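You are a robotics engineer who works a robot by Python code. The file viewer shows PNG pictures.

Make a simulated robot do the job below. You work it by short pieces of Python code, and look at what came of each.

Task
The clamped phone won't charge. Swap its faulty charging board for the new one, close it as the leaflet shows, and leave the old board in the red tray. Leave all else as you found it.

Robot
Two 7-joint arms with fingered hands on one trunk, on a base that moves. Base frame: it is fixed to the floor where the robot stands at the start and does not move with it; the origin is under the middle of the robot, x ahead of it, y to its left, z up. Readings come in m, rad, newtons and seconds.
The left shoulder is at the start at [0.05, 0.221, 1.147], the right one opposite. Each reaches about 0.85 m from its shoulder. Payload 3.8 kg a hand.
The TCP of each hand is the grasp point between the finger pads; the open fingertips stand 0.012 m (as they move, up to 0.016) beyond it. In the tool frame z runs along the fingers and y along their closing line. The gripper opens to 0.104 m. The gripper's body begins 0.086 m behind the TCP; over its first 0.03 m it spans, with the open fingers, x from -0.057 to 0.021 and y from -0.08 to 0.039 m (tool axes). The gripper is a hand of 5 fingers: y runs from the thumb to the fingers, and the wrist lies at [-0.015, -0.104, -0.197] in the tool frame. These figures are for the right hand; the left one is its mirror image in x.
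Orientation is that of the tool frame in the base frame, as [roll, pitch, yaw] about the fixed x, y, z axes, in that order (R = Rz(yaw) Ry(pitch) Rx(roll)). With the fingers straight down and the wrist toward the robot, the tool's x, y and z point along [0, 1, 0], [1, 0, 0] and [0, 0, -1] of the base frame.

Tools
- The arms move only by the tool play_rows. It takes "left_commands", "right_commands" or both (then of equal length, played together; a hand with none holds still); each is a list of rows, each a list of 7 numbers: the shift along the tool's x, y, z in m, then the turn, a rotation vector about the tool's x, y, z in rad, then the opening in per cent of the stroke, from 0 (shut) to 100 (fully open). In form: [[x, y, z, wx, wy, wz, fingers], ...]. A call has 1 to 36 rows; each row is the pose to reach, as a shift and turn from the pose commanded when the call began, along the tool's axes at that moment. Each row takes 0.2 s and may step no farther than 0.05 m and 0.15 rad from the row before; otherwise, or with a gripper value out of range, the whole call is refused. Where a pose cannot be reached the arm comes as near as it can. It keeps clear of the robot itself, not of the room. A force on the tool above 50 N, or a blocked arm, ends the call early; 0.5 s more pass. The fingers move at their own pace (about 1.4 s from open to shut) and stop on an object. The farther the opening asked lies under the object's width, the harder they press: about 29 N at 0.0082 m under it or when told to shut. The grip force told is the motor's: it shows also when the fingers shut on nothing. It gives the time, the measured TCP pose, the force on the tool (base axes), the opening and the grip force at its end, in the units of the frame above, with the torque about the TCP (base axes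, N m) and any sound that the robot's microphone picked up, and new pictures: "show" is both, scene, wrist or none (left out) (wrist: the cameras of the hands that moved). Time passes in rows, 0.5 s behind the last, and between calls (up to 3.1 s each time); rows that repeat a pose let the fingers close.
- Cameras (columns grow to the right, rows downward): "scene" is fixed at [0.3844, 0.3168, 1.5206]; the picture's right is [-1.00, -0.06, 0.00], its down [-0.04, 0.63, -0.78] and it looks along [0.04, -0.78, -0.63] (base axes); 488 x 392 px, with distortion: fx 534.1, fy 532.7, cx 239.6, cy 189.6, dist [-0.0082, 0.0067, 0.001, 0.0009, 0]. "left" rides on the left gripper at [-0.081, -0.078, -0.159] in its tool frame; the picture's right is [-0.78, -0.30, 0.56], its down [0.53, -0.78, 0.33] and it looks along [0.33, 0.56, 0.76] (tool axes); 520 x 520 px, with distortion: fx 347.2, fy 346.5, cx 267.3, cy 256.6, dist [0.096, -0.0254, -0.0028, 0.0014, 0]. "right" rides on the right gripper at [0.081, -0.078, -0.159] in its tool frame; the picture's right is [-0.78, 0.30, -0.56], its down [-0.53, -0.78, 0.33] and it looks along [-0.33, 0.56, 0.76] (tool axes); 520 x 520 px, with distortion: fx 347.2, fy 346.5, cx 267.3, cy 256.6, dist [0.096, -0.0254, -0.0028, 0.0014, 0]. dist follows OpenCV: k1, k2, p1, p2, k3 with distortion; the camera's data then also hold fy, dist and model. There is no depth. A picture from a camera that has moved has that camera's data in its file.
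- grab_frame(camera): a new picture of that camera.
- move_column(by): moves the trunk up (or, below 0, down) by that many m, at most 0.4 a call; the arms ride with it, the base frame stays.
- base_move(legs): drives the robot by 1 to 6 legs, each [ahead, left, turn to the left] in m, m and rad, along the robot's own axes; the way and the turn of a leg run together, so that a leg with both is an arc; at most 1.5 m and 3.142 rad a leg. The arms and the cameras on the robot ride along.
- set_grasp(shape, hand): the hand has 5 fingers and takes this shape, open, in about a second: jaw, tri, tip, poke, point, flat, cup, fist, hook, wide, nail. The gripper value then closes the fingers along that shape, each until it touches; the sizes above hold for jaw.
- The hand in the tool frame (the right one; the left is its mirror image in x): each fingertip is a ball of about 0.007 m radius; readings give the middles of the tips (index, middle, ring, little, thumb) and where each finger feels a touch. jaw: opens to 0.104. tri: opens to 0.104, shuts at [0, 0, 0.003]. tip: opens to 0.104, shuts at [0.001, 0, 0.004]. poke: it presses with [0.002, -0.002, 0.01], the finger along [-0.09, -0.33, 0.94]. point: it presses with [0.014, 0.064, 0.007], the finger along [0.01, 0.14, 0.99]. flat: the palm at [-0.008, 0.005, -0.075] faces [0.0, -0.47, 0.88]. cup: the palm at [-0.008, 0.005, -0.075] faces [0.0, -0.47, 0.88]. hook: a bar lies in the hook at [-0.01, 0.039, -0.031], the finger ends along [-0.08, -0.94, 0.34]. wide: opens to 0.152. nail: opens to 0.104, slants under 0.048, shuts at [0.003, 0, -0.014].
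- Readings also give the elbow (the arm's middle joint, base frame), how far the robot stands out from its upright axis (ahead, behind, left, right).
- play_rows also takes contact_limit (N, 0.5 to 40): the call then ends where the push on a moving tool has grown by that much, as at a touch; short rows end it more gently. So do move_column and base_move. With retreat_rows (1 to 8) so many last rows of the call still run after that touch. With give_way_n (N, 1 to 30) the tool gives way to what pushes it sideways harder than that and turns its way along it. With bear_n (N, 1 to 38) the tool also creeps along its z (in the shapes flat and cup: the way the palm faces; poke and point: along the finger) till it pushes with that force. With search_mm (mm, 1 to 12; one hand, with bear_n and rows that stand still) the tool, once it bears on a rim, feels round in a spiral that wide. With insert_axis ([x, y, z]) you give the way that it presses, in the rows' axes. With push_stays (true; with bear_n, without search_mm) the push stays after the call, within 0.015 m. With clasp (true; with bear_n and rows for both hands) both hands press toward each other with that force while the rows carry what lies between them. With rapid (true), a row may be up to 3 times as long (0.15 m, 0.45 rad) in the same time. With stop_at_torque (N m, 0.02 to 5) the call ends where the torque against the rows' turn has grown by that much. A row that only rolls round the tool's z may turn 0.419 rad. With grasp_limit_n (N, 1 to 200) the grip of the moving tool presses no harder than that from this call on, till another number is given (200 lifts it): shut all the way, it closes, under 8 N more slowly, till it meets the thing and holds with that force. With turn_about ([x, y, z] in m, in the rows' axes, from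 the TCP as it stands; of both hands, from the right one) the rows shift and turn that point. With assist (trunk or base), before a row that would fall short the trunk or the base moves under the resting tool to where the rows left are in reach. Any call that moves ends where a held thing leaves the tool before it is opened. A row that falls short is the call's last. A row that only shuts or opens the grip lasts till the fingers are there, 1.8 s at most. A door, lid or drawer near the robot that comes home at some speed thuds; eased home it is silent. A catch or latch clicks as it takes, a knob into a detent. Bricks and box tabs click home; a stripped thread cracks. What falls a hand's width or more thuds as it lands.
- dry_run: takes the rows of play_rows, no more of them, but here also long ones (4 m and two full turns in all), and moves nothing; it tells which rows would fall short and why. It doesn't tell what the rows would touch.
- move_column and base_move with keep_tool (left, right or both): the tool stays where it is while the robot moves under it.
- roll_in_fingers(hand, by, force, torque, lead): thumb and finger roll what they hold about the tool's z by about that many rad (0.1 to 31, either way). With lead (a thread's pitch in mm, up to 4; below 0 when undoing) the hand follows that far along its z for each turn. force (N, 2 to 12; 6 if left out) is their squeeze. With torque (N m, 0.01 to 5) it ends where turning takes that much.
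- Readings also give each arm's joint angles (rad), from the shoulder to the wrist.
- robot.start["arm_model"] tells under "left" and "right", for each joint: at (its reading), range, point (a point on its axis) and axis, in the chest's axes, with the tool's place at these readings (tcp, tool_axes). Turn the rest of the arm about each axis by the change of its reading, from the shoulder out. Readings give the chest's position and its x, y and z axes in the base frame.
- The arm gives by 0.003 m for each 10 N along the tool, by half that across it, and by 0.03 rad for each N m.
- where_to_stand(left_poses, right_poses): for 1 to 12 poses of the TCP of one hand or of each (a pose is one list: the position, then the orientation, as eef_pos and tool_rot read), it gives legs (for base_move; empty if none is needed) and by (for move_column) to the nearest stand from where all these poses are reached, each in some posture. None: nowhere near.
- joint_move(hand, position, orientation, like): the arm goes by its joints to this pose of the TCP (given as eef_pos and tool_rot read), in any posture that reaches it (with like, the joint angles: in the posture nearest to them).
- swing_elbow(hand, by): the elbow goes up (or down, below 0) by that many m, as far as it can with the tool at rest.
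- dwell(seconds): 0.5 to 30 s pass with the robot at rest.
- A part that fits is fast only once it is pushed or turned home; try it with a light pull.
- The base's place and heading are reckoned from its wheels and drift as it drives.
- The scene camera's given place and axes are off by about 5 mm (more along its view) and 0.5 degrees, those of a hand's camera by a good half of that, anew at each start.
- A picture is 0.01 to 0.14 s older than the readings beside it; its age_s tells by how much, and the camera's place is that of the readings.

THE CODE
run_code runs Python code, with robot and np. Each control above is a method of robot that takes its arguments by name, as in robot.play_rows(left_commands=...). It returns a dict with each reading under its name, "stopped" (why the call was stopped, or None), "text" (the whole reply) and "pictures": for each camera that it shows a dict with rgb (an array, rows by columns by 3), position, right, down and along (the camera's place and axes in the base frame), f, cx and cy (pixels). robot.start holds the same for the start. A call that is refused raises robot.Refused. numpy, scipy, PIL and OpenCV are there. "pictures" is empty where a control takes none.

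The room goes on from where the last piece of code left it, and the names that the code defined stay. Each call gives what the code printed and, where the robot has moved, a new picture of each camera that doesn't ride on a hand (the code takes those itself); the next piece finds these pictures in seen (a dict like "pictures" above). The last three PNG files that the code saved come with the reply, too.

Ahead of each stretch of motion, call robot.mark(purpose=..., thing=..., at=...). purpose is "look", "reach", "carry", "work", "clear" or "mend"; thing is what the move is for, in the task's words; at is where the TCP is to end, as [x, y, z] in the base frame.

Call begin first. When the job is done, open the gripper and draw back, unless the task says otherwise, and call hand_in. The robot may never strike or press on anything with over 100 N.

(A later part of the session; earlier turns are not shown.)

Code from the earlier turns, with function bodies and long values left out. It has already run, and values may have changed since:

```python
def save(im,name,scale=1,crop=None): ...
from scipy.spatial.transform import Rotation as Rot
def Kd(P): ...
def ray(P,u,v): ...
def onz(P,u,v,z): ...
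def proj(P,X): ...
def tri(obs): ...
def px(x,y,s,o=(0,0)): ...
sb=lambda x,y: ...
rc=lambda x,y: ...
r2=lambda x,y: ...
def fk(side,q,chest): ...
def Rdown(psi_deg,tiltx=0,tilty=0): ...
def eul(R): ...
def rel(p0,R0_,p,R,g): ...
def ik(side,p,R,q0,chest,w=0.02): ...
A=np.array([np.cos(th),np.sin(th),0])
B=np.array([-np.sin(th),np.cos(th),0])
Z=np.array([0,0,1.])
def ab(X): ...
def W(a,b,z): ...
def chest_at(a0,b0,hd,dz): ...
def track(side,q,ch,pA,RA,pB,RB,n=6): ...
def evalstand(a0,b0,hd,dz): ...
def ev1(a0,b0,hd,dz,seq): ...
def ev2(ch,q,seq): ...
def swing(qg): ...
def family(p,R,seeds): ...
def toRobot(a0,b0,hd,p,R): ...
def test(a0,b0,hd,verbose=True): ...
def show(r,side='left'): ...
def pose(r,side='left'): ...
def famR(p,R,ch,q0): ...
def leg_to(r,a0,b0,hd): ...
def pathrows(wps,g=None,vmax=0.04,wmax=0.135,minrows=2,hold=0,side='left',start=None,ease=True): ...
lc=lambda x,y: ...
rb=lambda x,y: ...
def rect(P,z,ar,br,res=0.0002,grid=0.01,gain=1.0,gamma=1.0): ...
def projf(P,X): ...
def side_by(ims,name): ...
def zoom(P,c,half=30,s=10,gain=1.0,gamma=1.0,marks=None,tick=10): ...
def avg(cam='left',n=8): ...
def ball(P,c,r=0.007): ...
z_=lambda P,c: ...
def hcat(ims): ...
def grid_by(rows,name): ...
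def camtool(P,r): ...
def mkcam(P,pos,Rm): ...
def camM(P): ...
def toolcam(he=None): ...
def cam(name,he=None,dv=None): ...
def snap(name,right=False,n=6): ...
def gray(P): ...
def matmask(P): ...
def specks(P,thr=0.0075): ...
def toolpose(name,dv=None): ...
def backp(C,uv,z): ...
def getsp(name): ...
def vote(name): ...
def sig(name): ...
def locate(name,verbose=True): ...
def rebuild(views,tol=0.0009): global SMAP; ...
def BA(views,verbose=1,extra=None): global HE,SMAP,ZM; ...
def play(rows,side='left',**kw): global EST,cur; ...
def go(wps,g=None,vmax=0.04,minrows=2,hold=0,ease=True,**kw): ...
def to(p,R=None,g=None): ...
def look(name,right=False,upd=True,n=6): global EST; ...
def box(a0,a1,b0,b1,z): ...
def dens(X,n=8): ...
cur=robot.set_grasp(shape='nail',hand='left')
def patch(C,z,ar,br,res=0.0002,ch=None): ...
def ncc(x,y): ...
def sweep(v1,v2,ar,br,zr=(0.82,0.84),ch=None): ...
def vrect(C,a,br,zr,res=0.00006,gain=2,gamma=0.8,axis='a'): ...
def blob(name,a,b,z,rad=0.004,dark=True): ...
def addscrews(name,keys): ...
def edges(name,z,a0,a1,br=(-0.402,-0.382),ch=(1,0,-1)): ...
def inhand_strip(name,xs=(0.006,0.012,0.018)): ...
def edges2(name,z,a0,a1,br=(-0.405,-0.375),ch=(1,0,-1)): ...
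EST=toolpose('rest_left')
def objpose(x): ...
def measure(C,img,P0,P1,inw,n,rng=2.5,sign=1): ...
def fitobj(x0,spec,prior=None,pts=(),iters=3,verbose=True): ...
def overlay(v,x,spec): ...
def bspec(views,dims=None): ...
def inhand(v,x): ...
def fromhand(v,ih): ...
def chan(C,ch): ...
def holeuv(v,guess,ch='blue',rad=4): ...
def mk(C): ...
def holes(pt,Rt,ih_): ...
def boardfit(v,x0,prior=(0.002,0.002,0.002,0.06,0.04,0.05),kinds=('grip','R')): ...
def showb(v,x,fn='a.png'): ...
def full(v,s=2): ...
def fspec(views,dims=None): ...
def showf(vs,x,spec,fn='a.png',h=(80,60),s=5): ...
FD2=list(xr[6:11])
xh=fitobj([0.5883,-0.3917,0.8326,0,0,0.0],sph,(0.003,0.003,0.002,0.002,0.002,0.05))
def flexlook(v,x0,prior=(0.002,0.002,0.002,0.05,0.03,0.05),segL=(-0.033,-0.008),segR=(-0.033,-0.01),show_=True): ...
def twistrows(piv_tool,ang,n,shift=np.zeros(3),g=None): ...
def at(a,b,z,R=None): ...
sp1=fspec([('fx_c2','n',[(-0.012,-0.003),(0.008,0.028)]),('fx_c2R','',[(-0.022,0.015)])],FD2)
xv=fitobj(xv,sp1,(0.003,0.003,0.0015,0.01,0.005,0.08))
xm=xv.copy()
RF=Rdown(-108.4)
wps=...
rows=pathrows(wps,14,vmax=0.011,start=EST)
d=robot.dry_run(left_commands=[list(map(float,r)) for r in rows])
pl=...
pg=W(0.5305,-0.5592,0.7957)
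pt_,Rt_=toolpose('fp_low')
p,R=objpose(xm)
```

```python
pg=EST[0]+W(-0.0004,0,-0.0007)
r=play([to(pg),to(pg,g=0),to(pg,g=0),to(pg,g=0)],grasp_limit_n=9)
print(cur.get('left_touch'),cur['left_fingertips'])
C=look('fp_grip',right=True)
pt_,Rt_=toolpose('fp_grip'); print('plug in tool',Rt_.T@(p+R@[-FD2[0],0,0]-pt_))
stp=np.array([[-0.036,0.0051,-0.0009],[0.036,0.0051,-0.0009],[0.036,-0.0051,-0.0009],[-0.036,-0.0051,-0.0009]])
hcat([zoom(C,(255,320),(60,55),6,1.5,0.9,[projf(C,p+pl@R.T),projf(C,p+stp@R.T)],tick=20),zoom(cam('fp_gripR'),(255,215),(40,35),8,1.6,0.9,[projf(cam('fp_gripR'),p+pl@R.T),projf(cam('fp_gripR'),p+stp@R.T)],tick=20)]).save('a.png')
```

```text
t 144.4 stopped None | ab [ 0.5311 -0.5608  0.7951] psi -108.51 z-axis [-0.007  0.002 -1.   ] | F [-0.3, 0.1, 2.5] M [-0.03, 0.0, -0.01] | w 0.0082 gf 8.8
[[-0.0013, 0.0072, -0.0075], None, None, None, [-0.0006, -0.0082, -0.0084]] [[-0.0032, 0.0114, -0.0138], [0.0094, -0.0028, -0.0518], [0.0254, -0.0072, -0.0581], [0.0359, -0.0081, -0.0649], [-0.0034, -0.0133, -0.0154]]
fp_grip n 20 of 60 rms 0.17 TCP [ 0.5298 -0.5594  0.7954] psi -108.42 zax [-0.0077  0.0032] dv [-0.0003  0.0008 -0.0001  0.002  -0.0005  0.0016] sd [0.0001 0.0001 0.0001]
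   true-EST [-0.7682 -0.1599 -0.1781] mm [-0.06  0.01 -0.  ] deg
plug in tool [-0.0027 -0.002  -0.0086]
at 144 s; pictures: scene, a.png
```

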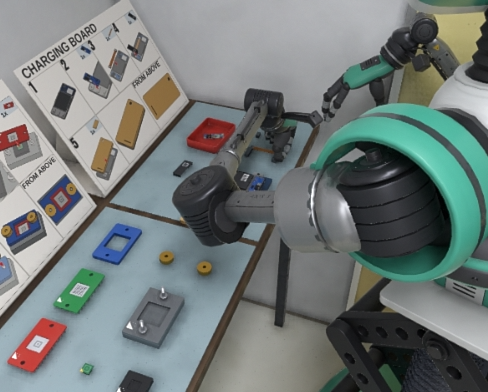

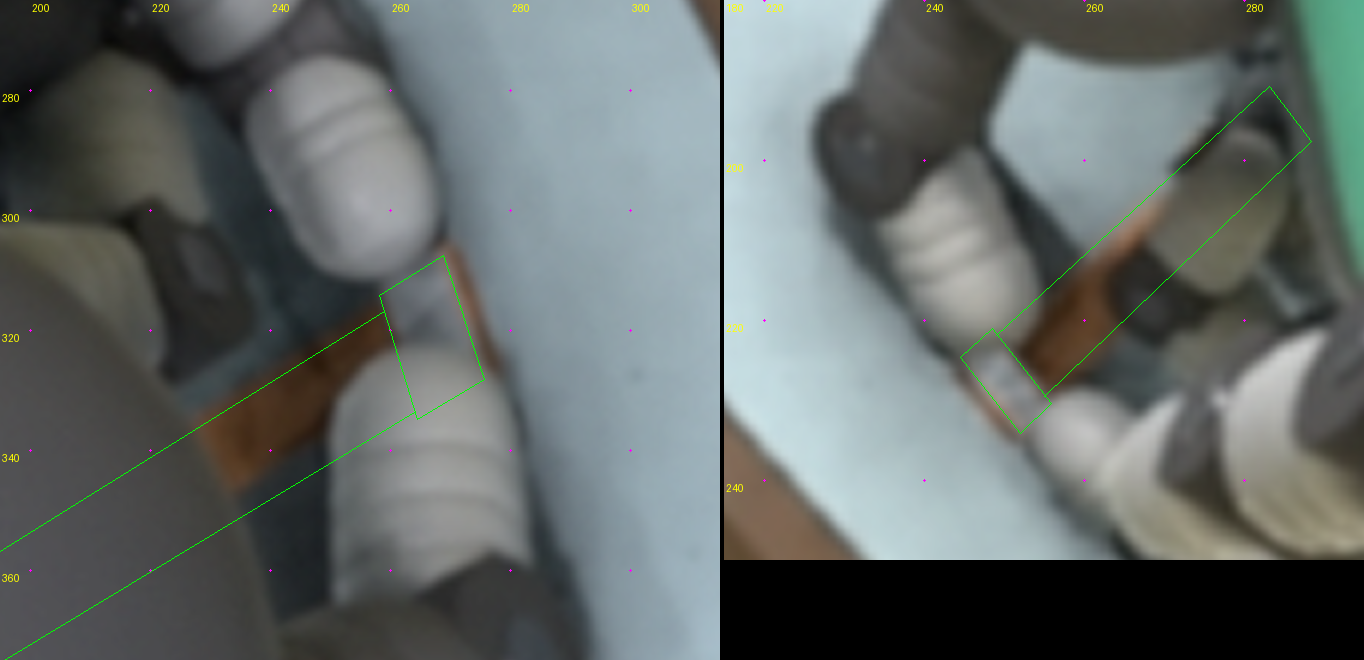

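```python
robot.mark(purpose='carry',thing='flex cable, to its sockets in the phone',at=list(map(float,W(0.551,-0.393,0.824))))
p0=EST[0].copy()
r=play([to(p0+W(0,-0.0005,0.003)),to(p0+W(0,-0.001,0.009)),to(p0+W(0,-0.001,0.017)),to(p0+W(0,0.0,0.024))])
print(cur.get('left_touch'),cur['left_fingertips'])
C=look('fp_up',right=True)
ihp=inhand('fp_grip',xm); x0=fromhand('fp_up',ihp); p,R=objpose(x0)
hcat([zoom(C,(255,320),(60,55),6,1.5,0.9,[projf(C,p+pl@R.T),projf(C,p+stp@R.T)],tick=20),zoom(cam('fp_upR'),projf(cam('fp_upR'),p)[0],(50,45),7,1.6,0.9,[projf(cam('fp_upR'),p+pl@R.T),projf(cam('fp_upR'),p+stp@R.T)],tick=20)]).save('a.png')
```

```text
t 145.6 stopped None | ab [ 0.5286 -0.5589  0.8188] psi -108.51 z-axis [-0.007  0.004 -1.   ] | F [0.3, 0.4, -0.5] M [0.01, 0.02, -0.01] | w 0.0073 gf 3.9
[[-0.0001, 0.0046, -0.0083], None, None, None, [0.0011, -0.0081, -0.0076]] [[-0.0032, 0.01, -0.0132], [0.0093, -0.0038, -0.0558], [0.0249, -0.0059, -0.0632], [0.0375, -0.0056, -0.0686], [-0.0034, -0.0133, -0.0154]]
fp_up n 25 of 55 rms 0.13 TCP [ 0.5287 -0.559   0.8188] psi -108.44 zax [-0.0078  0.0027] dv [-0.     -0.0003  0.0007  0.0001  0.0001  0.001 ] sd [0.0001 0.0001 0.0002]
   true-EST [-1.099   0.3558 -0.6176] mm [-0.02  0.01 -0.02] deg
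at 146 s; pictures: scene, a.png
```

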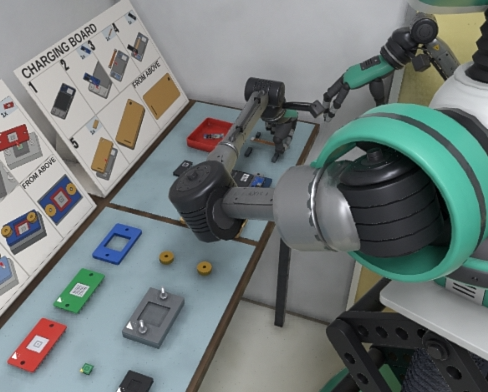

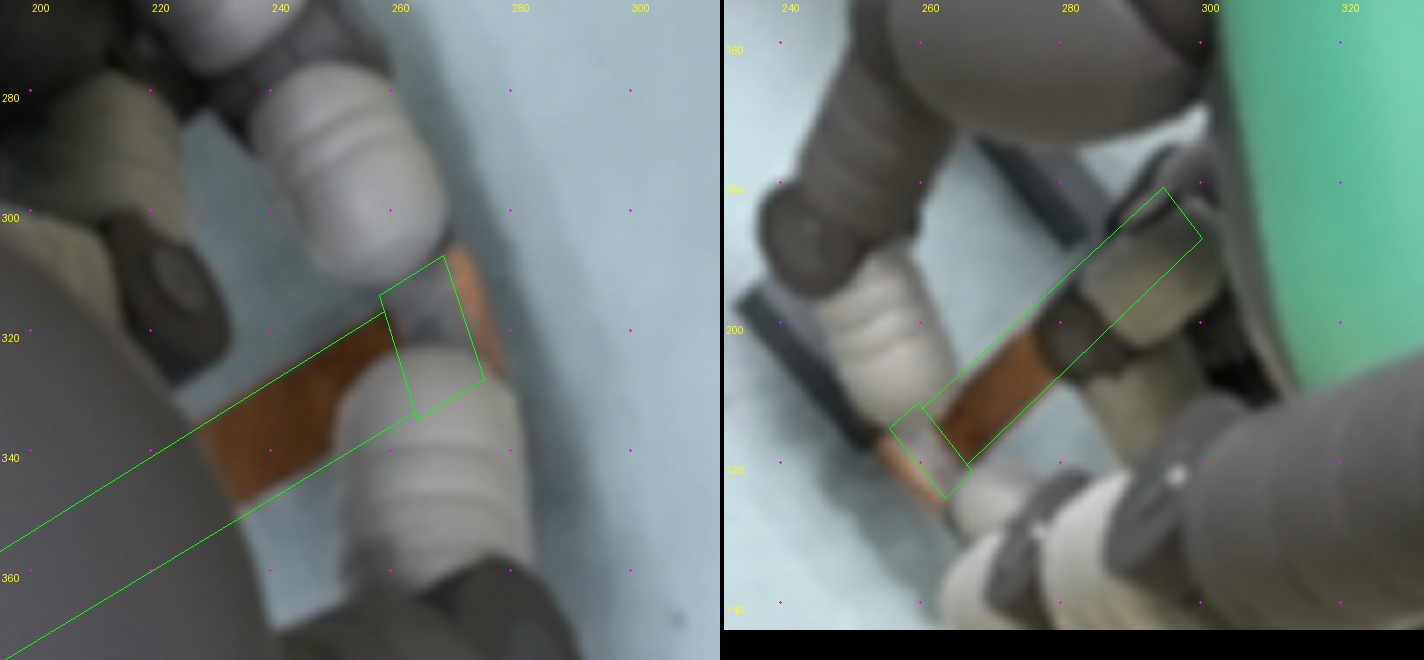

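```python
def pspec(v,segLr=(0.006,0.021),segLl=(0.015,0.024),segR=(0.007,0.020),useR=True):
    # origin at the near plug's top centre
    L,pa,pb,sw,dz=FD2
    def spec(x):
        S=[(v,'orange',1,(segLr[0],-sw,-dz),(segLr[1],-sw,-dz),(0,1,0),8),(v,'orange',1,(segLl[0],sw,-dz),(segLl[1],sw,-dz),(0,-1,0),6),
           (v,'orange',-1,(-pa,-pb+0.0015,0),(-pa,0.002,0),(1,0,0),5),(v,'orange',-1,(pa,-sw+0.001,0),(pa,-0.0005,0),(-1,0,0),4)]
        if useR: S+=[(v+'R','orange',1,(segR[0],sw,-dz),(segR[1],sw,-dz),(0,-1,0),7),(v+'R','orange',1,(segR[0],-sw,-dz),(segR[1],-sw,-dz),(0,1,0),7)]
        return S
    return spec
def plugx(x):
    p,R=objpose(x); return np.r_[ab(p+R@[-FD2[0],0,0]),x[3:6]]
def pluglook(v,x0,prior=(0.001,0.001,0.001,0.03,0.1,0.05),fn='a.png',**kw):
    sp=pspec(v,**kw); x=fitobj(x0,sp,prior); x=fitobj(x,sp,prior,verbose=False); p,R=objpose(x)
    print('near',x[:3],'far',ab(p+R@[2*FD2[0],0,0]),'rot',np.degrees(x[3:6]).round(2),'in hand',inhand(v,x)[0])
    C=cam(v); C2=cam(v+'R')
    hcat([zoom(C,(255,320),(50,45),7,1.7,0.9,overlay(v,x,sp),tick=20),zoom(C2,projf(C2,p+R@[0.03,0,0])[0],(45,40),8,1.7,0.9,overlay(v+'R',x,sp)+[projf(C2,p+R@[2*FD2[0],0,0])[0]],tick=20)]).save(fn)
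    return x
xp=plugx(x0); xp[4]+=0.1
xp=pluglook('fp_up',xp)
xg_=pluglook('plug_grip',plugx(xh),fn='b.png',segR=(0.007,0.030))
xg2=pluglook('plug_up2',fromhand('plug_up2',inhand('plug_grip',xg_)),fn='c.png',segR=(0.007,0.030))
```

```text
pos [ 0.5262 -0.5579  0.8265] rot deg [ 6.32  0.99 -2.38] extra [] | sd mm [0.35 0.4  0.71] deg [1.15 1.45 0.99] rms px 0.52
near [ 0.5264 -0.5582  0.8262] far [ 0.6068 -0.5608  0.8253] rot [ 6.86  0.55 -1.91] in hand [-0.0024 -0.0008 -0.0074]
pos [ 0.5482 -0.3914  0.8327] rot deg [ 0.51  0.94 -0.83] extra [] | sd mm [0.19 0.22 0.32] deg [0.97 0.84 0.56] rms px 0.50
near [ 0.5482 -0.3914  0.8328] far [ 0.6287 -0.3925  0.8313] rot [ 0.77  1.03 -0.82] in hand [-0.0039 -0.0019 -0.0089]
pos [ 0.5479 -0.3908  0.8404] rot deg [-0.43  1.35  0.53] extra [] | sd mm [0.19 0.2  0.33] deg [1.01 0.88 0.53] rms px 0.51
near [ 0.5479 -0.3908  0.8404] far [ 0.6284 -0.3901  0.8385] rot [-0.75  1.31  0.52] in hand [-0.0042 -0.0019 -0.0087]
at 146 s; pictures: a.png, b.png, c.png
```

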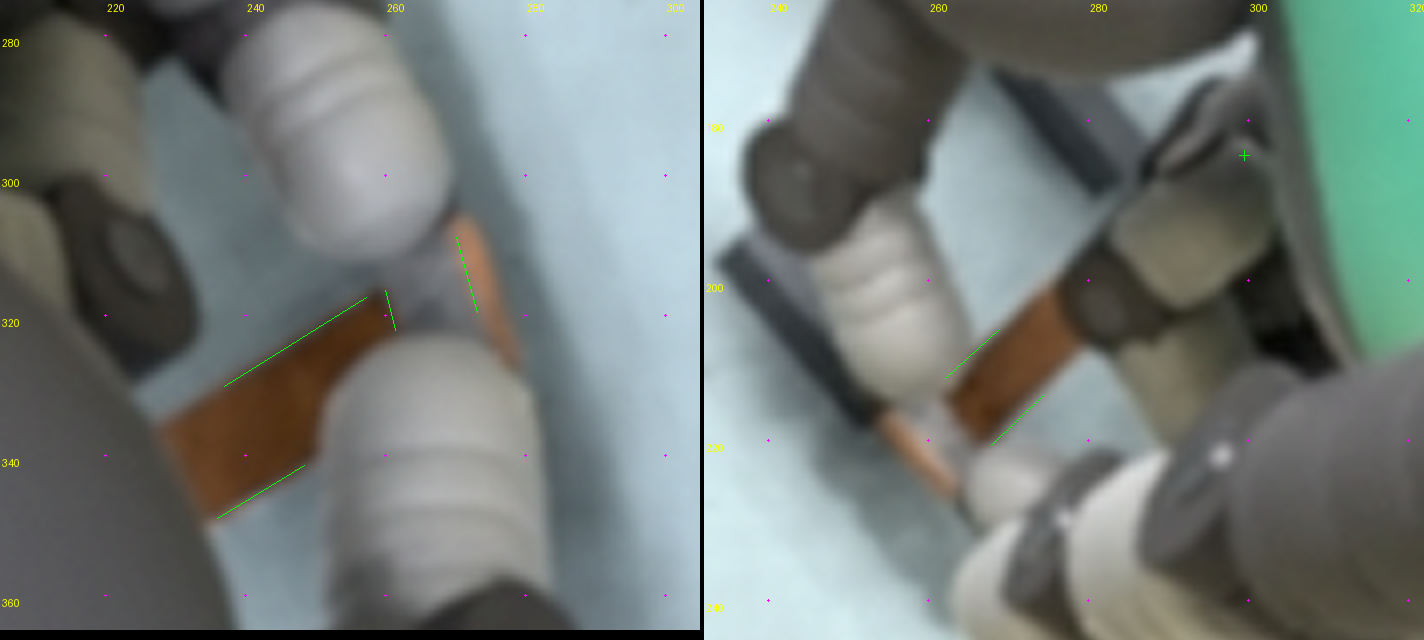

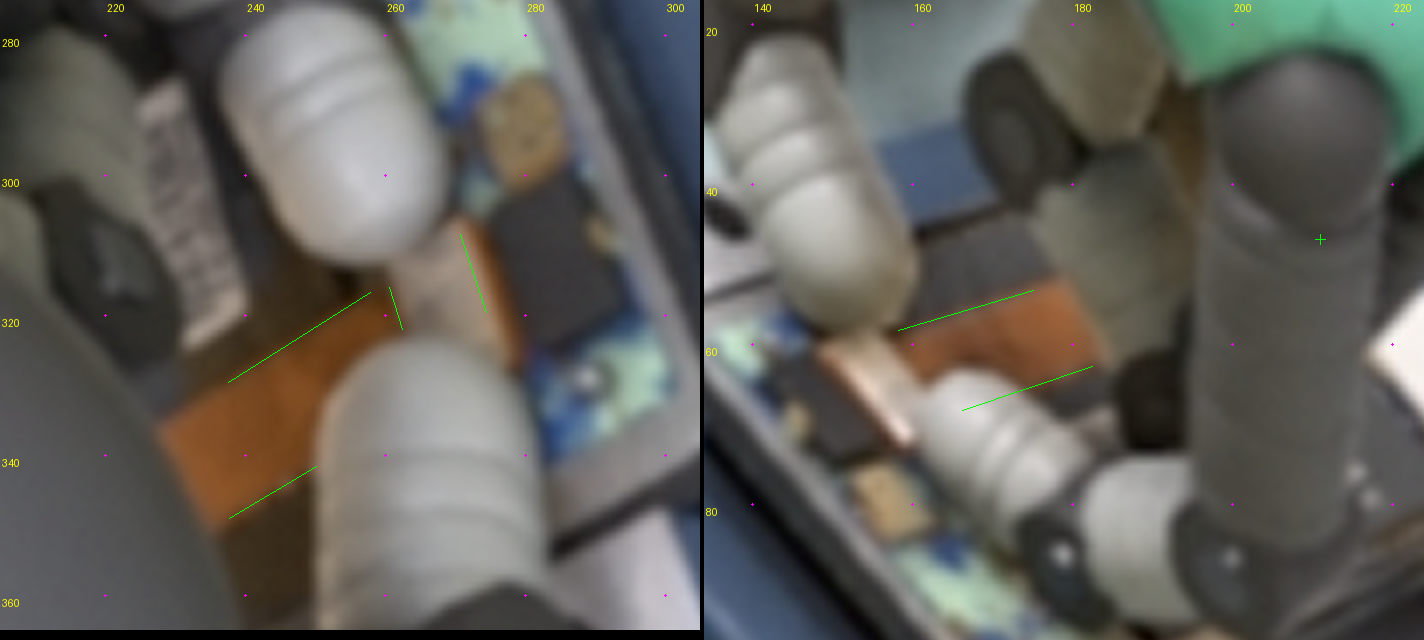

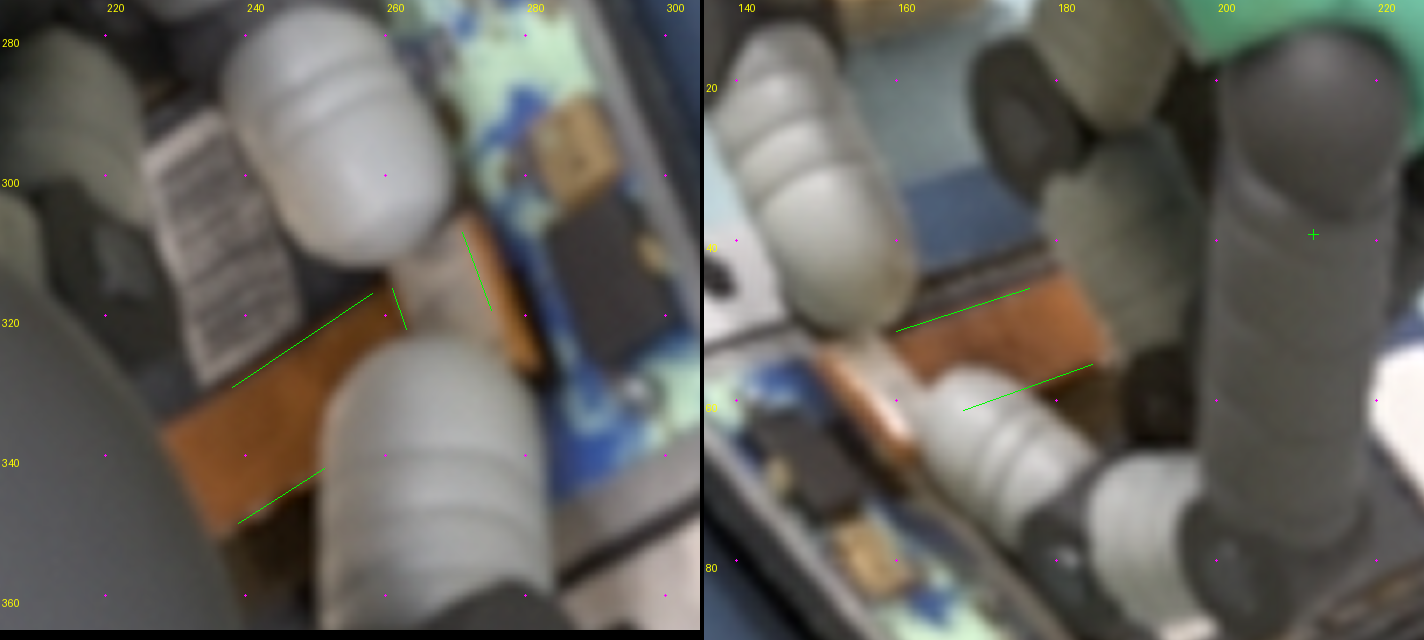

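```python
ihp=inhand('fp_up',xp)
Rn=Rdown(-106.7)
def atp(a,b,z,R=None):
    R=Rn if R is None else R
    return (W(a,b,z)-R@ihp[0],R)
wps=[atp(0.538,-0.50,0.842),atp(0.547,-0.44,0.846),atp(0.5481,-0.397,0.845),atp(0.5481,-0.3917,0.8395)]
r=go(wps,vmax=0.022)
print(cur.get('left_touch'),cur['left_fingertips'])
C=look('fp_h1',right=True)
def pspec(v,segLr=(0.006,0.021),segLl=(0.016,0.024),segRl=(0.008,0.029),segRr=(0.023,0.030)):
    L,pa,pb,sw,dz=FD2
    def spec(x):
        S=[(v,'orange',1,(segLr[0],-sw,-dz),(segLr[1],-sw,-dz),(0,1,0),8),(v,'orange',1,(segLl[0],sw,-dz),(segLl[1],sw,-dz),(0,-1,0),6),
           (v,'orange',-1,(-pa,-pb+0.0015,0),(-pa,0.002,0),(1,0,0),5),(v,'orange',-1,(pa,-sw+0.001,0),(pa,-0.0005,0),(-1,0,0),4)]
        S+=[(v+'R','orange',1,(segRl[0],sw,-dz),(segRl[1],sw,-dz),(0,-1,0),9),(v+'R','orange',1,(segRr[0],-sw,-dz),(segRr[1],-sw,-dz),(0,1,0),4)]
        return S
    return spec
xref=pluglook('plug_grip',plugx(xh),fn='b.png')
xp=pluglook('fp_h1',fromhand('fp_h1',ihp))
```

```text
t 148.0 stopped None | ab [ 0.552  -0.395   0.8304] psi -106.73 z-axis [ 0.004 -0.001 -1.   ] | F [-0.1, 0.2, -0.1] M [-0.01, -0.01, -0.01] | w 0.0071 gf 5.3
[[0.0002, 0.0055, -0.0077], None, None, None, [0.0011, -0.0076, -0.0064]] [[-0.0039, 0.0097, -0.013], [0.0096, -0.0039, -0.0577], [0.0257, -0.0055, -0.0644], [0.0375, -0.0056, -0.0686], [-0.0034, -0.0133, -0.0154]]
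fp_h1 n 42 of 66 rms 0.18 TCP [ 0.5524 -0.3934  0.8314] psi -106.67 zax [ 0.0049 -0.0002] dv [ 0.0003  0.0007 -0.0003  0.0001 -0.0005  0.0004] sd [0.     0.     0.0001]
   true-EST [ 1.8325 -0.9405 -0.7297] mm [-0.09 -0.26  0.03] deg
pos [ 0.5485 -0.3918  0.8322] rot deg [ 1.49 -0.02  0.14] extra [] | sd mm [0.16 0.19 0.26] deg [0.94 0.73 0.49] rms px 0.20
near [ 0.5485 -0.3918  0.8322] far [ 0.629  -0.3915  0.8323] rot [ 1.83 -0.05  0.27] in hand [-0.0036 -0.0014 -0.0083]
pos [ 0.5492 -0.3927  0.8393] rot deg [ 3.33 -1.72  0.51] extra [] | sd mm [0.15 0.18 0.23] deg [1.1  0.71 0.48] rms px 0.31
near [ 0.5492 -0.3926  0.8393] far [ 0.6297 -0.3921  0.8417] rot [ 2.88 -1.7   0.4 ] in hand [-0.0031 -0.0008 -0.0079]
at 148 s; pictures: scene, b.png, a.png
```

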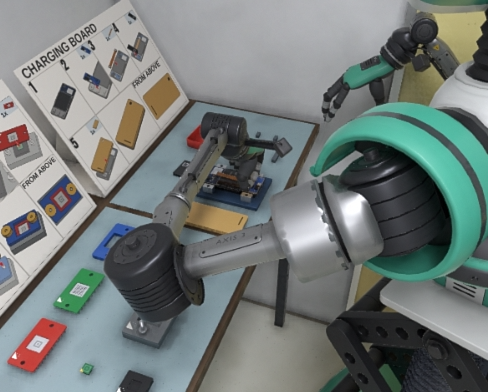

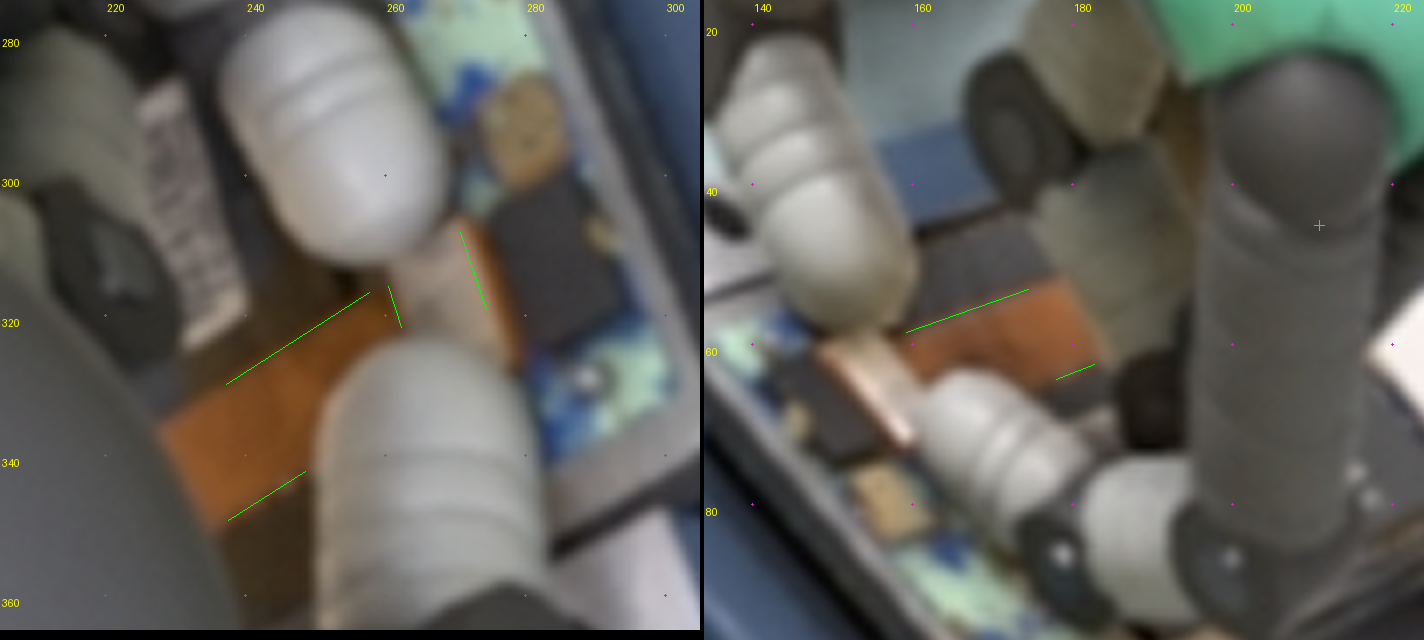

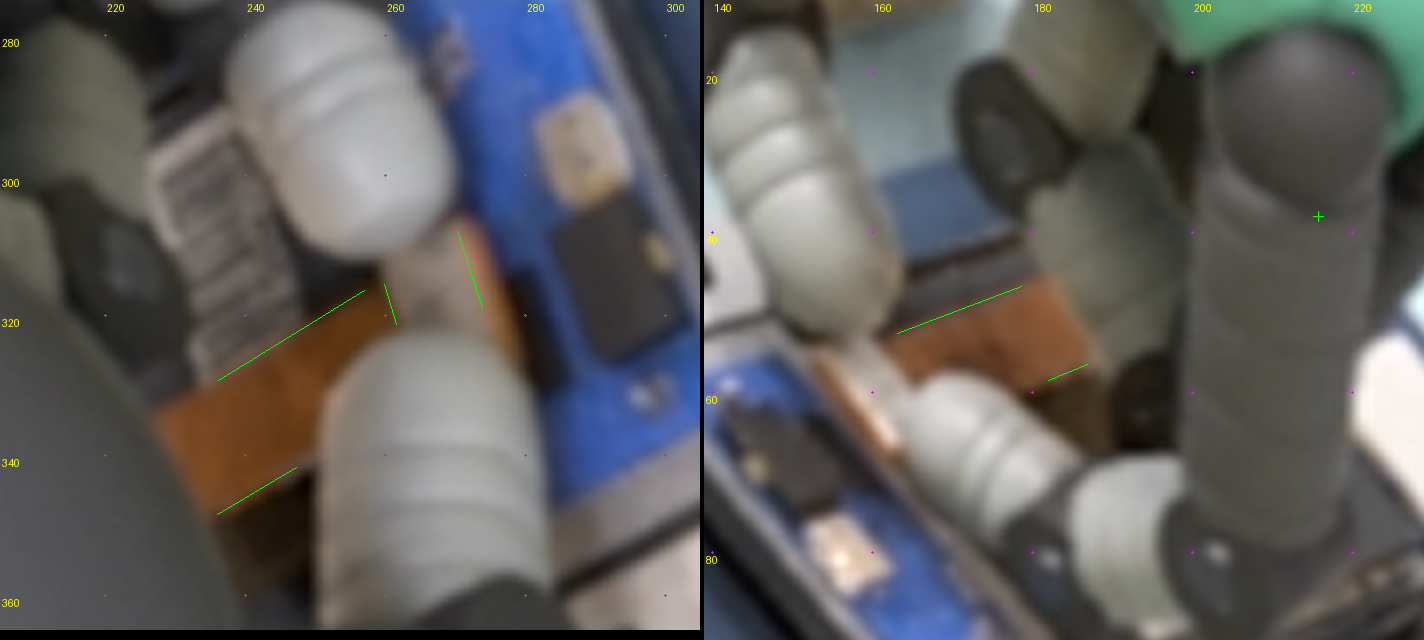

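```python
ihp=inhand('fp_h1',xp)
Rn=Rot.from_rotvec(np.radians(-0.1)*Z).as_matrix()@Rot.from_rotvec(np.radians(2.0)*B).as_matrix()@Rot.from_rotvec(np.radians(-1.0)*A).as_matrix()@EST[1]
r=go([atp(0.5484,-0.3918,0.8352)],vmax=0.003,minrows=3,contact_limit=3)
print(cur.get('left_touch'))
C=look('fp_h2',right=True)
xp=pluglook('fp_h2',fromhand('fp_h2',ihp))
```

```text
t 149.1 stopped None | ab [ 0.5499 -0.3935  0.8285] psi -106.58 z-axis [-0.034 -0.02  -0.999] | F [-0.4, -1.4, -0.1] M [-0.01, 0.04, 0.04] | w 0.0071 gf 4.9
[[0.0001, 0.0048, -0.0093], None, None, None, [-0.0003, -0.0086, -0.0073]]
fp_h2 n 36 of 57 rms 0.14 TCP [ 0.5503 -0.3931  0.8281] psi -106.62 zax [-0.035  -0.0196] dv [ 0.0002  0.0001 -0.0002  0.0005  0.0003 -0.0006] sd [0.     0.     0.0001]
   true-EST [-1.0089 -0.3298  0.8664] mm [-0.02  0.3   0.12] deg
pos [ 0.5474 -0.392   0.8362] rot deg [ 0.61  0.17 -0.16] extra [] | sd mm [0.15 0.17 0.23] deg [1.02 0.7  0.46] rms px 0.27
near [ 0.5475 -0.392   0.8362] far [ 0.6279 -0.3923  0.836 ] rot [ 0.29  0.12 -0.24] in hand [-0.0031 -0.001  -0.008 ]
at 149 s; pictures: scene, a.png
```

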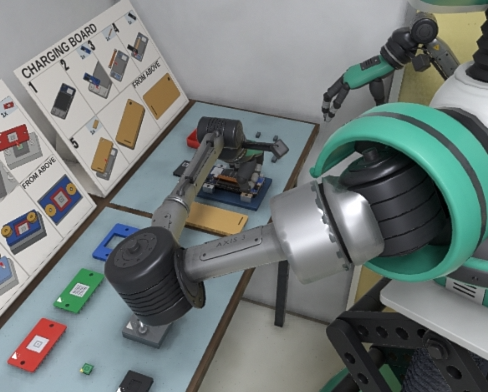

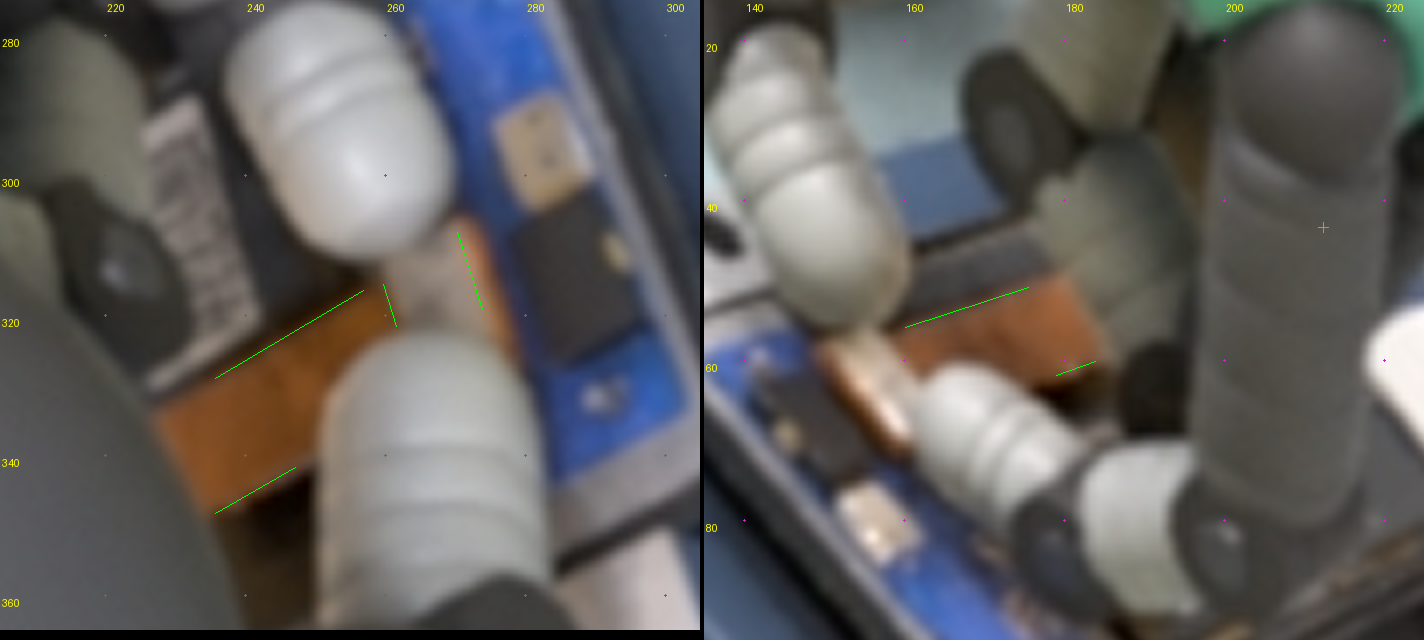

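```python
robot.mark(purpose='work',thing='flex cable, press into its sockets',at=list(map(float,W(0.5512,-0.3929,0.8238))))
ihp=inhand('fp_h2',xp)
Rn=Rot.from_rotvec(np.radians(0.4)*Z).as_matrix()@Rot.from_rotvec(np.radians(0.4)*B).as_matrix()@EST[1]
rows=[to(*atp(0.5483,-0.3918,z)) for z in (0.8350,0.8337,0.8327,0.8318,0.8318)]
r=play(rows,contact_limit=4)
print(cur.get('left_touch'))
C=look('fp_d1',right=True)
xp=pluglook('fp_d1',fromhand('fp_d1',ihp))
```

```text
t 150.6 stopped None | ab [ 0.5513 -0.3936  0.8246] psi -106.58 z-axis [-0.034 -0.02  -0.999] | F [0.6, -0.2, 2.9] M [0.01, 0.0, -0.02] | w 0.0078 gf 8.4
[[0.0004, 0.0056, -0.0074], None, None, None, [-0.0006, -0.0078, -0.0063]]
fp_d1 n 42 of 73 rms 0.18 TCP [ 0.5518 -0.3924  0.8245] psi -106.61 zax [-0.034  -0.0199] dv [ 0.0004  0.0004  0.0001  0.0005 -0.0003 -0.    ] sd [0.     0.     0.0001]
   true-EST [0.7174 0.5422 0.8296] mm [-0.15 -0.43 -0.39] deg
pos [ 0.5489 -0.3914  0.8326] rot deg [ 1.91 -0.67  0.36] extra [] | sd mm [0.17 0.19 0.25] deg [1.03 0.75 0.52] rms px 0.33
near [ 0.5489 -0.3915  0.8326] far [ 0.6294 -0.3908  0.8335] rot [ 2.29 -0.62  0.5 ] in hand [-0.0032 -0.0008 -0.008 ]
at 151 s; pictures: scene, a.png
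```

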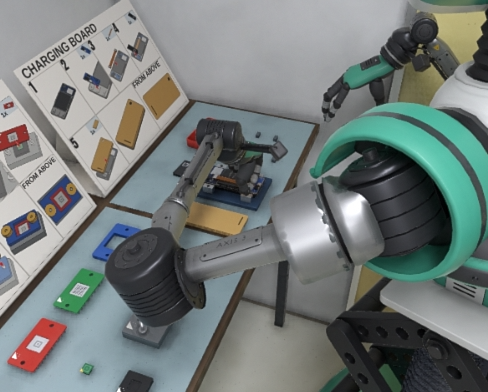

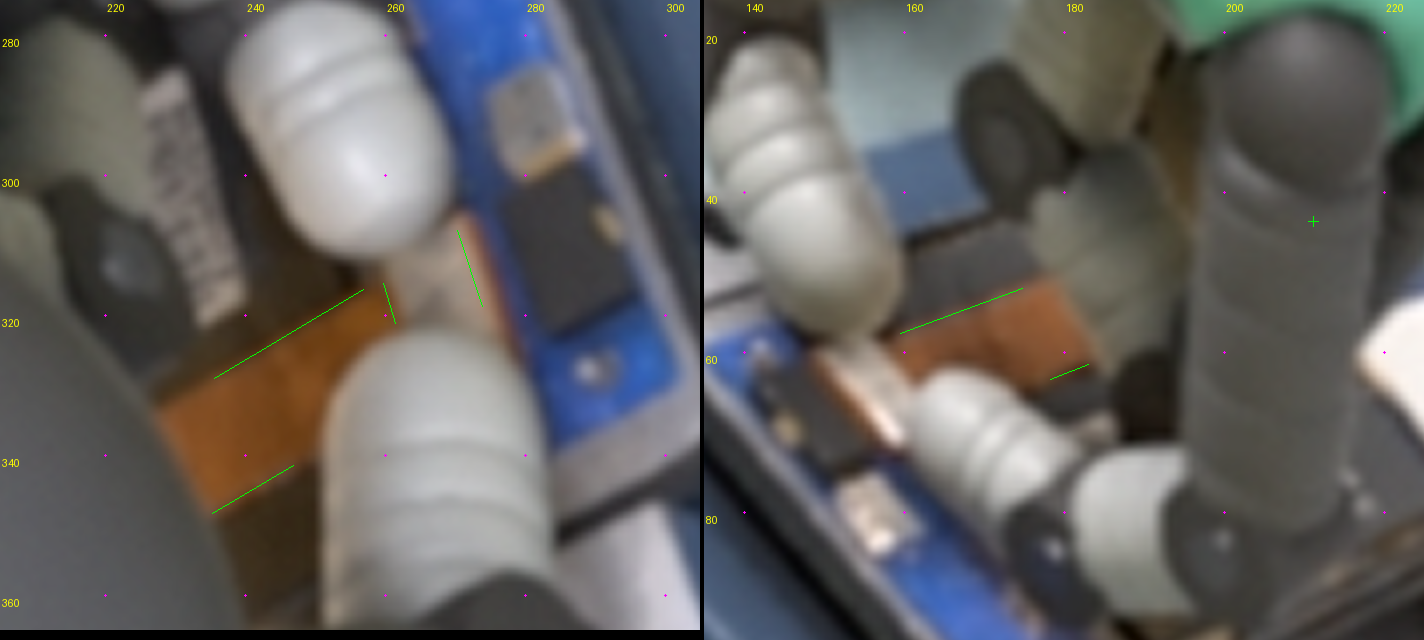

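```python
ihp=inhand('fp_d1',xp)
Rn=Rot.from_rotvec(np.radians(-0.3)*Z).as_matrix()@Rot.from_rotvec(np.radians(1.2)*B).as_matrix()@EST[1]
rows=[to(*atp(0.5482,-0.3919,z)) for z in (0.8327,0.8322,0.8315,0.8315)]
r=play(rows,contact_limit=6)
print(cur.get('left_touch'),cur.get('left_mean force'))
C=look('fp_d2',right=True)
xp=pluglook('fp_d2',xp)
```

```text
t 151.6 stopped None | ab [ 0.5511 -0.3947  0.8243] psi -106.71 z-axis [-0.059 -0.022 -0.998] | F [-0.3, 0.6, 4.6] M [0.04, -0.01, -0.06] | w 0.0071 gf 8.9
[[-0.0002, 0.0054, -0.0071], None, None, None, [-0.0004, -0.0076, -0.007]] None
fp_d2 n 41 of 76 rms 0.16 TCP [ 0.5512 -0.3931  0.8243] psi -106.64 zax [-0.0603 -0.0214] dv [ 0.0003  0.001  -0.0002  0.0007  0.0009  0.0004] sd [0.     0.     0.0001]
   true-EST [ 0.2912 -0.3028  0.9201] mm [0.   0.32 0.23] deg
pos [ 0.5487 -0.392   0.8324] rot deg [ 1.46 -0.64  1.42] extra [] | sd mm [0.16 0.19 0.25] deg [1.03 0.77 0.53] rms px 0.27
near [ 0.5487 -0.392   0.8324] far [ 0.6291 -0.39    0.8334] rot [ 1.29 -0.71  1.42] in hand [-0.003 -0.001 -0.008]
at 152 s; pictures: scene, a.png
```

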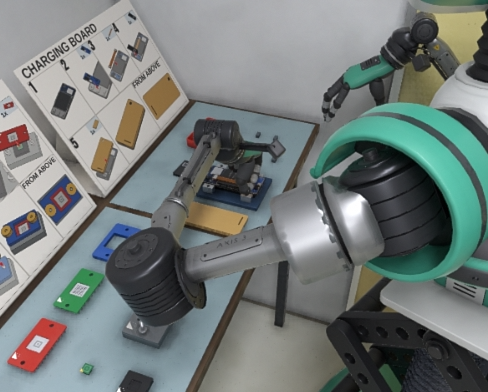

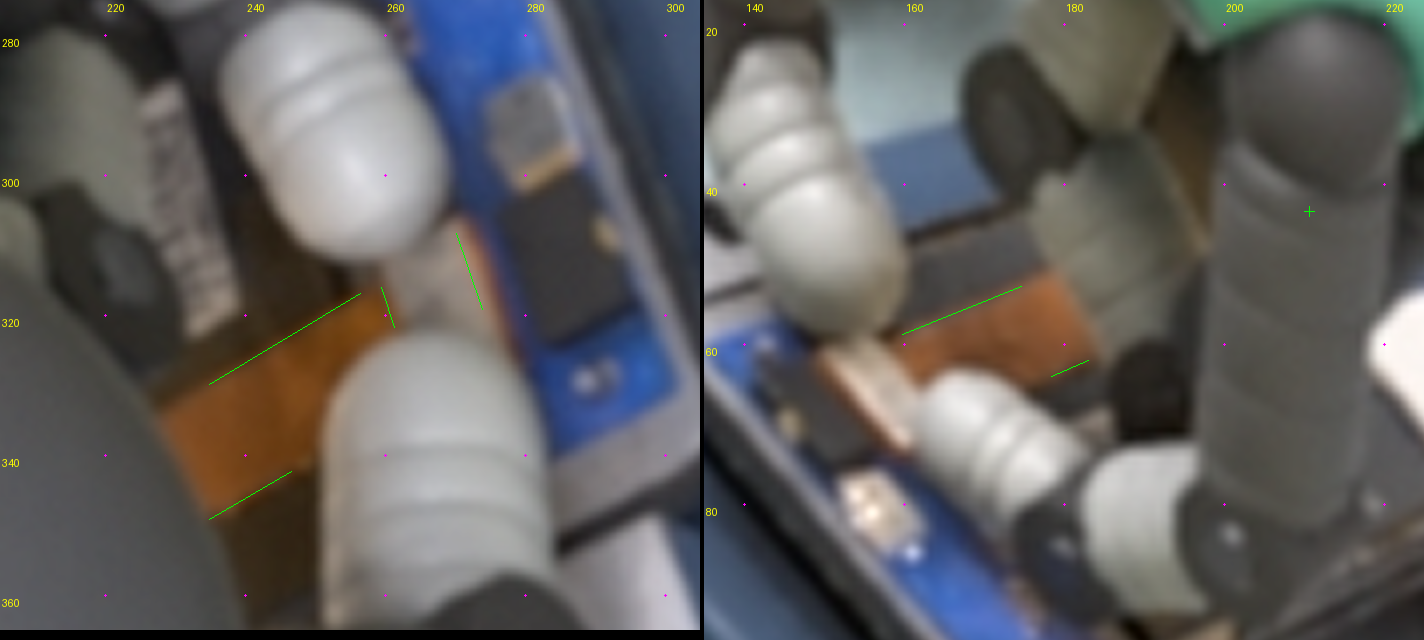

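```python
ihp=inhand('fp_d2',xp)
rows=twistrows(ihp[0],-1.5,4)
r=play(rows+[rows[-1]])
print(cur.get('left_touch'),cur.get('left_mean force'))
C=look('fp_d3',right=True)
xp=pluglook('fp_d3',xp)
```

```text
t 152.7 stopped None | ab [ 0.5511 -0.3943  0.8243] psi -108.09 z-axis [-0.057 -0.022 -0.998] | F [-0.5, -1.3, 5.7] M [0.01, 0.0, -0.03] | w 0.0075 gf 8.9
[[-0.0006, 0.005, -0.0086], None, None, None, [0.0005, -0.0083, -0.0074]] None
fp_d3 n 39 of 66 rms 0.15 TCP [ 0.5512 -0.3928  0.8243] psi -107.97 zax [-0.0575 -0.0226] dv [0.0007 0.0006 0.0002 0.0005 0.0004 0.0005] sd [0.     0.     0.0001]
   true-EST [0.0009 0.3573 0.0511] mm [-0.2  -0.14  0.18] deg
pos [ 0.5487 -0.3918  0.8322] rot deg [ 1.19 -1.48  1.17] extra [] | sd mm [0.15 0.17 0.24] deg [0.9  0.71 0.47] rms px 0.23
near [ 0.5487 -0.3918  0.8322] far [ 0.6292 -0.3902  0.8343] rot [ 1.12 -1.52  1.13] in hand [-0.0029 -0.0008 -0.0077]
at 153 s; pictures: scene, a.png
```

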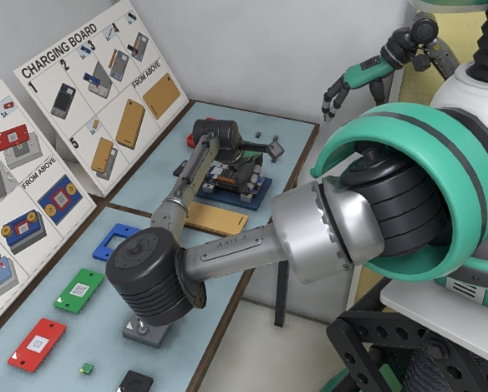

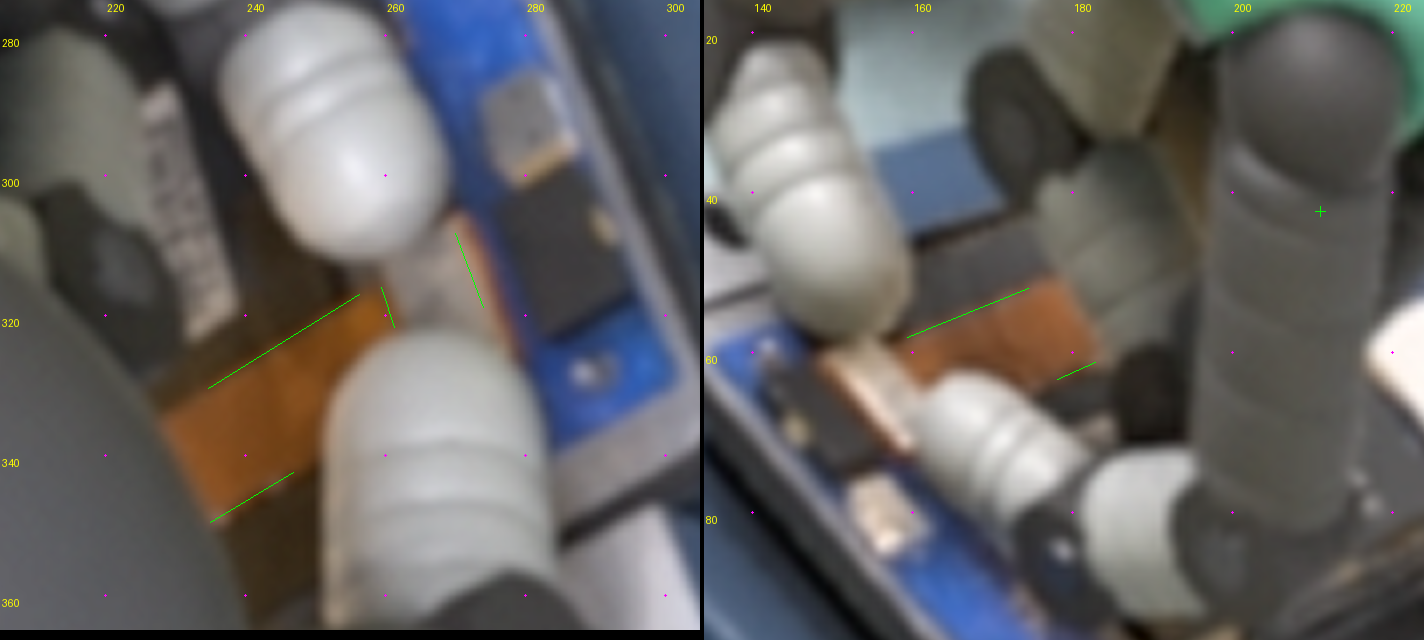

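```python
robot.mark(purpose='clear',thing='flex cable, near plug',at=list(map(float,W(0.551,-0.393,0.833))))
p0=EST[0].copy(); R0=EST[1].copy()
r=play([to(p0+0.001*Z,g=0),to(p0+0.001*Z,g=13),to(p0+0.0035*Z,g=14),to(p0+0.009*Z,g=14)])
C=look('fp_rel',right=True)
hcat([zoom(C,(255,320),(50,45),7,1.7,0.9,tick=20),zoom(cam('fp_relR'),(180,55),(45,40),8,1.7,0.9,tick=20)]).save('b.png')
xp=pluglook('fp_rel',xp)
```

```text
t 154.4 stopped None | ab [ 0.5513 -0.3925  0.8322] psi -108.03 z-axis [-0.057 -0.022 -0.998] | F [0.4, 0.3, 0.5] M [-0.02, 0.0, 0.02] | w 0.0145 gf 0.0
fp_rel n 41 of 71 rms 0.18 TCP [ 0.551  -0.3924  0.8319] psi -107.89 zax [-0.0589 -0.0222] dv [-0.0015  0.0001 -0.0007  0.0003  0.0009  0.0006] sd [0.     0.     0.0001]
   true-EST [-0.1414  0.4136 -1.4367] mm [0.05 0.07 0.08] deg
pos [ 0.5484 -0.391   0.8339] rot deg [ 0.64  0.8  -0.73] extra [] | sd mm [0.15 0.18 0.24] deg [1.07 0.76 0.48] rms px 0.36
near [ 0.5484 -0.3909  0.834 ] far [ 0.6289 -0.3922  0.8326] rot [ 0.37  0.95 -0.87] in hand [-0.0028 -0.0014 -0.002 ]
at 154 s; pictures: scene, b.png, a.png
```

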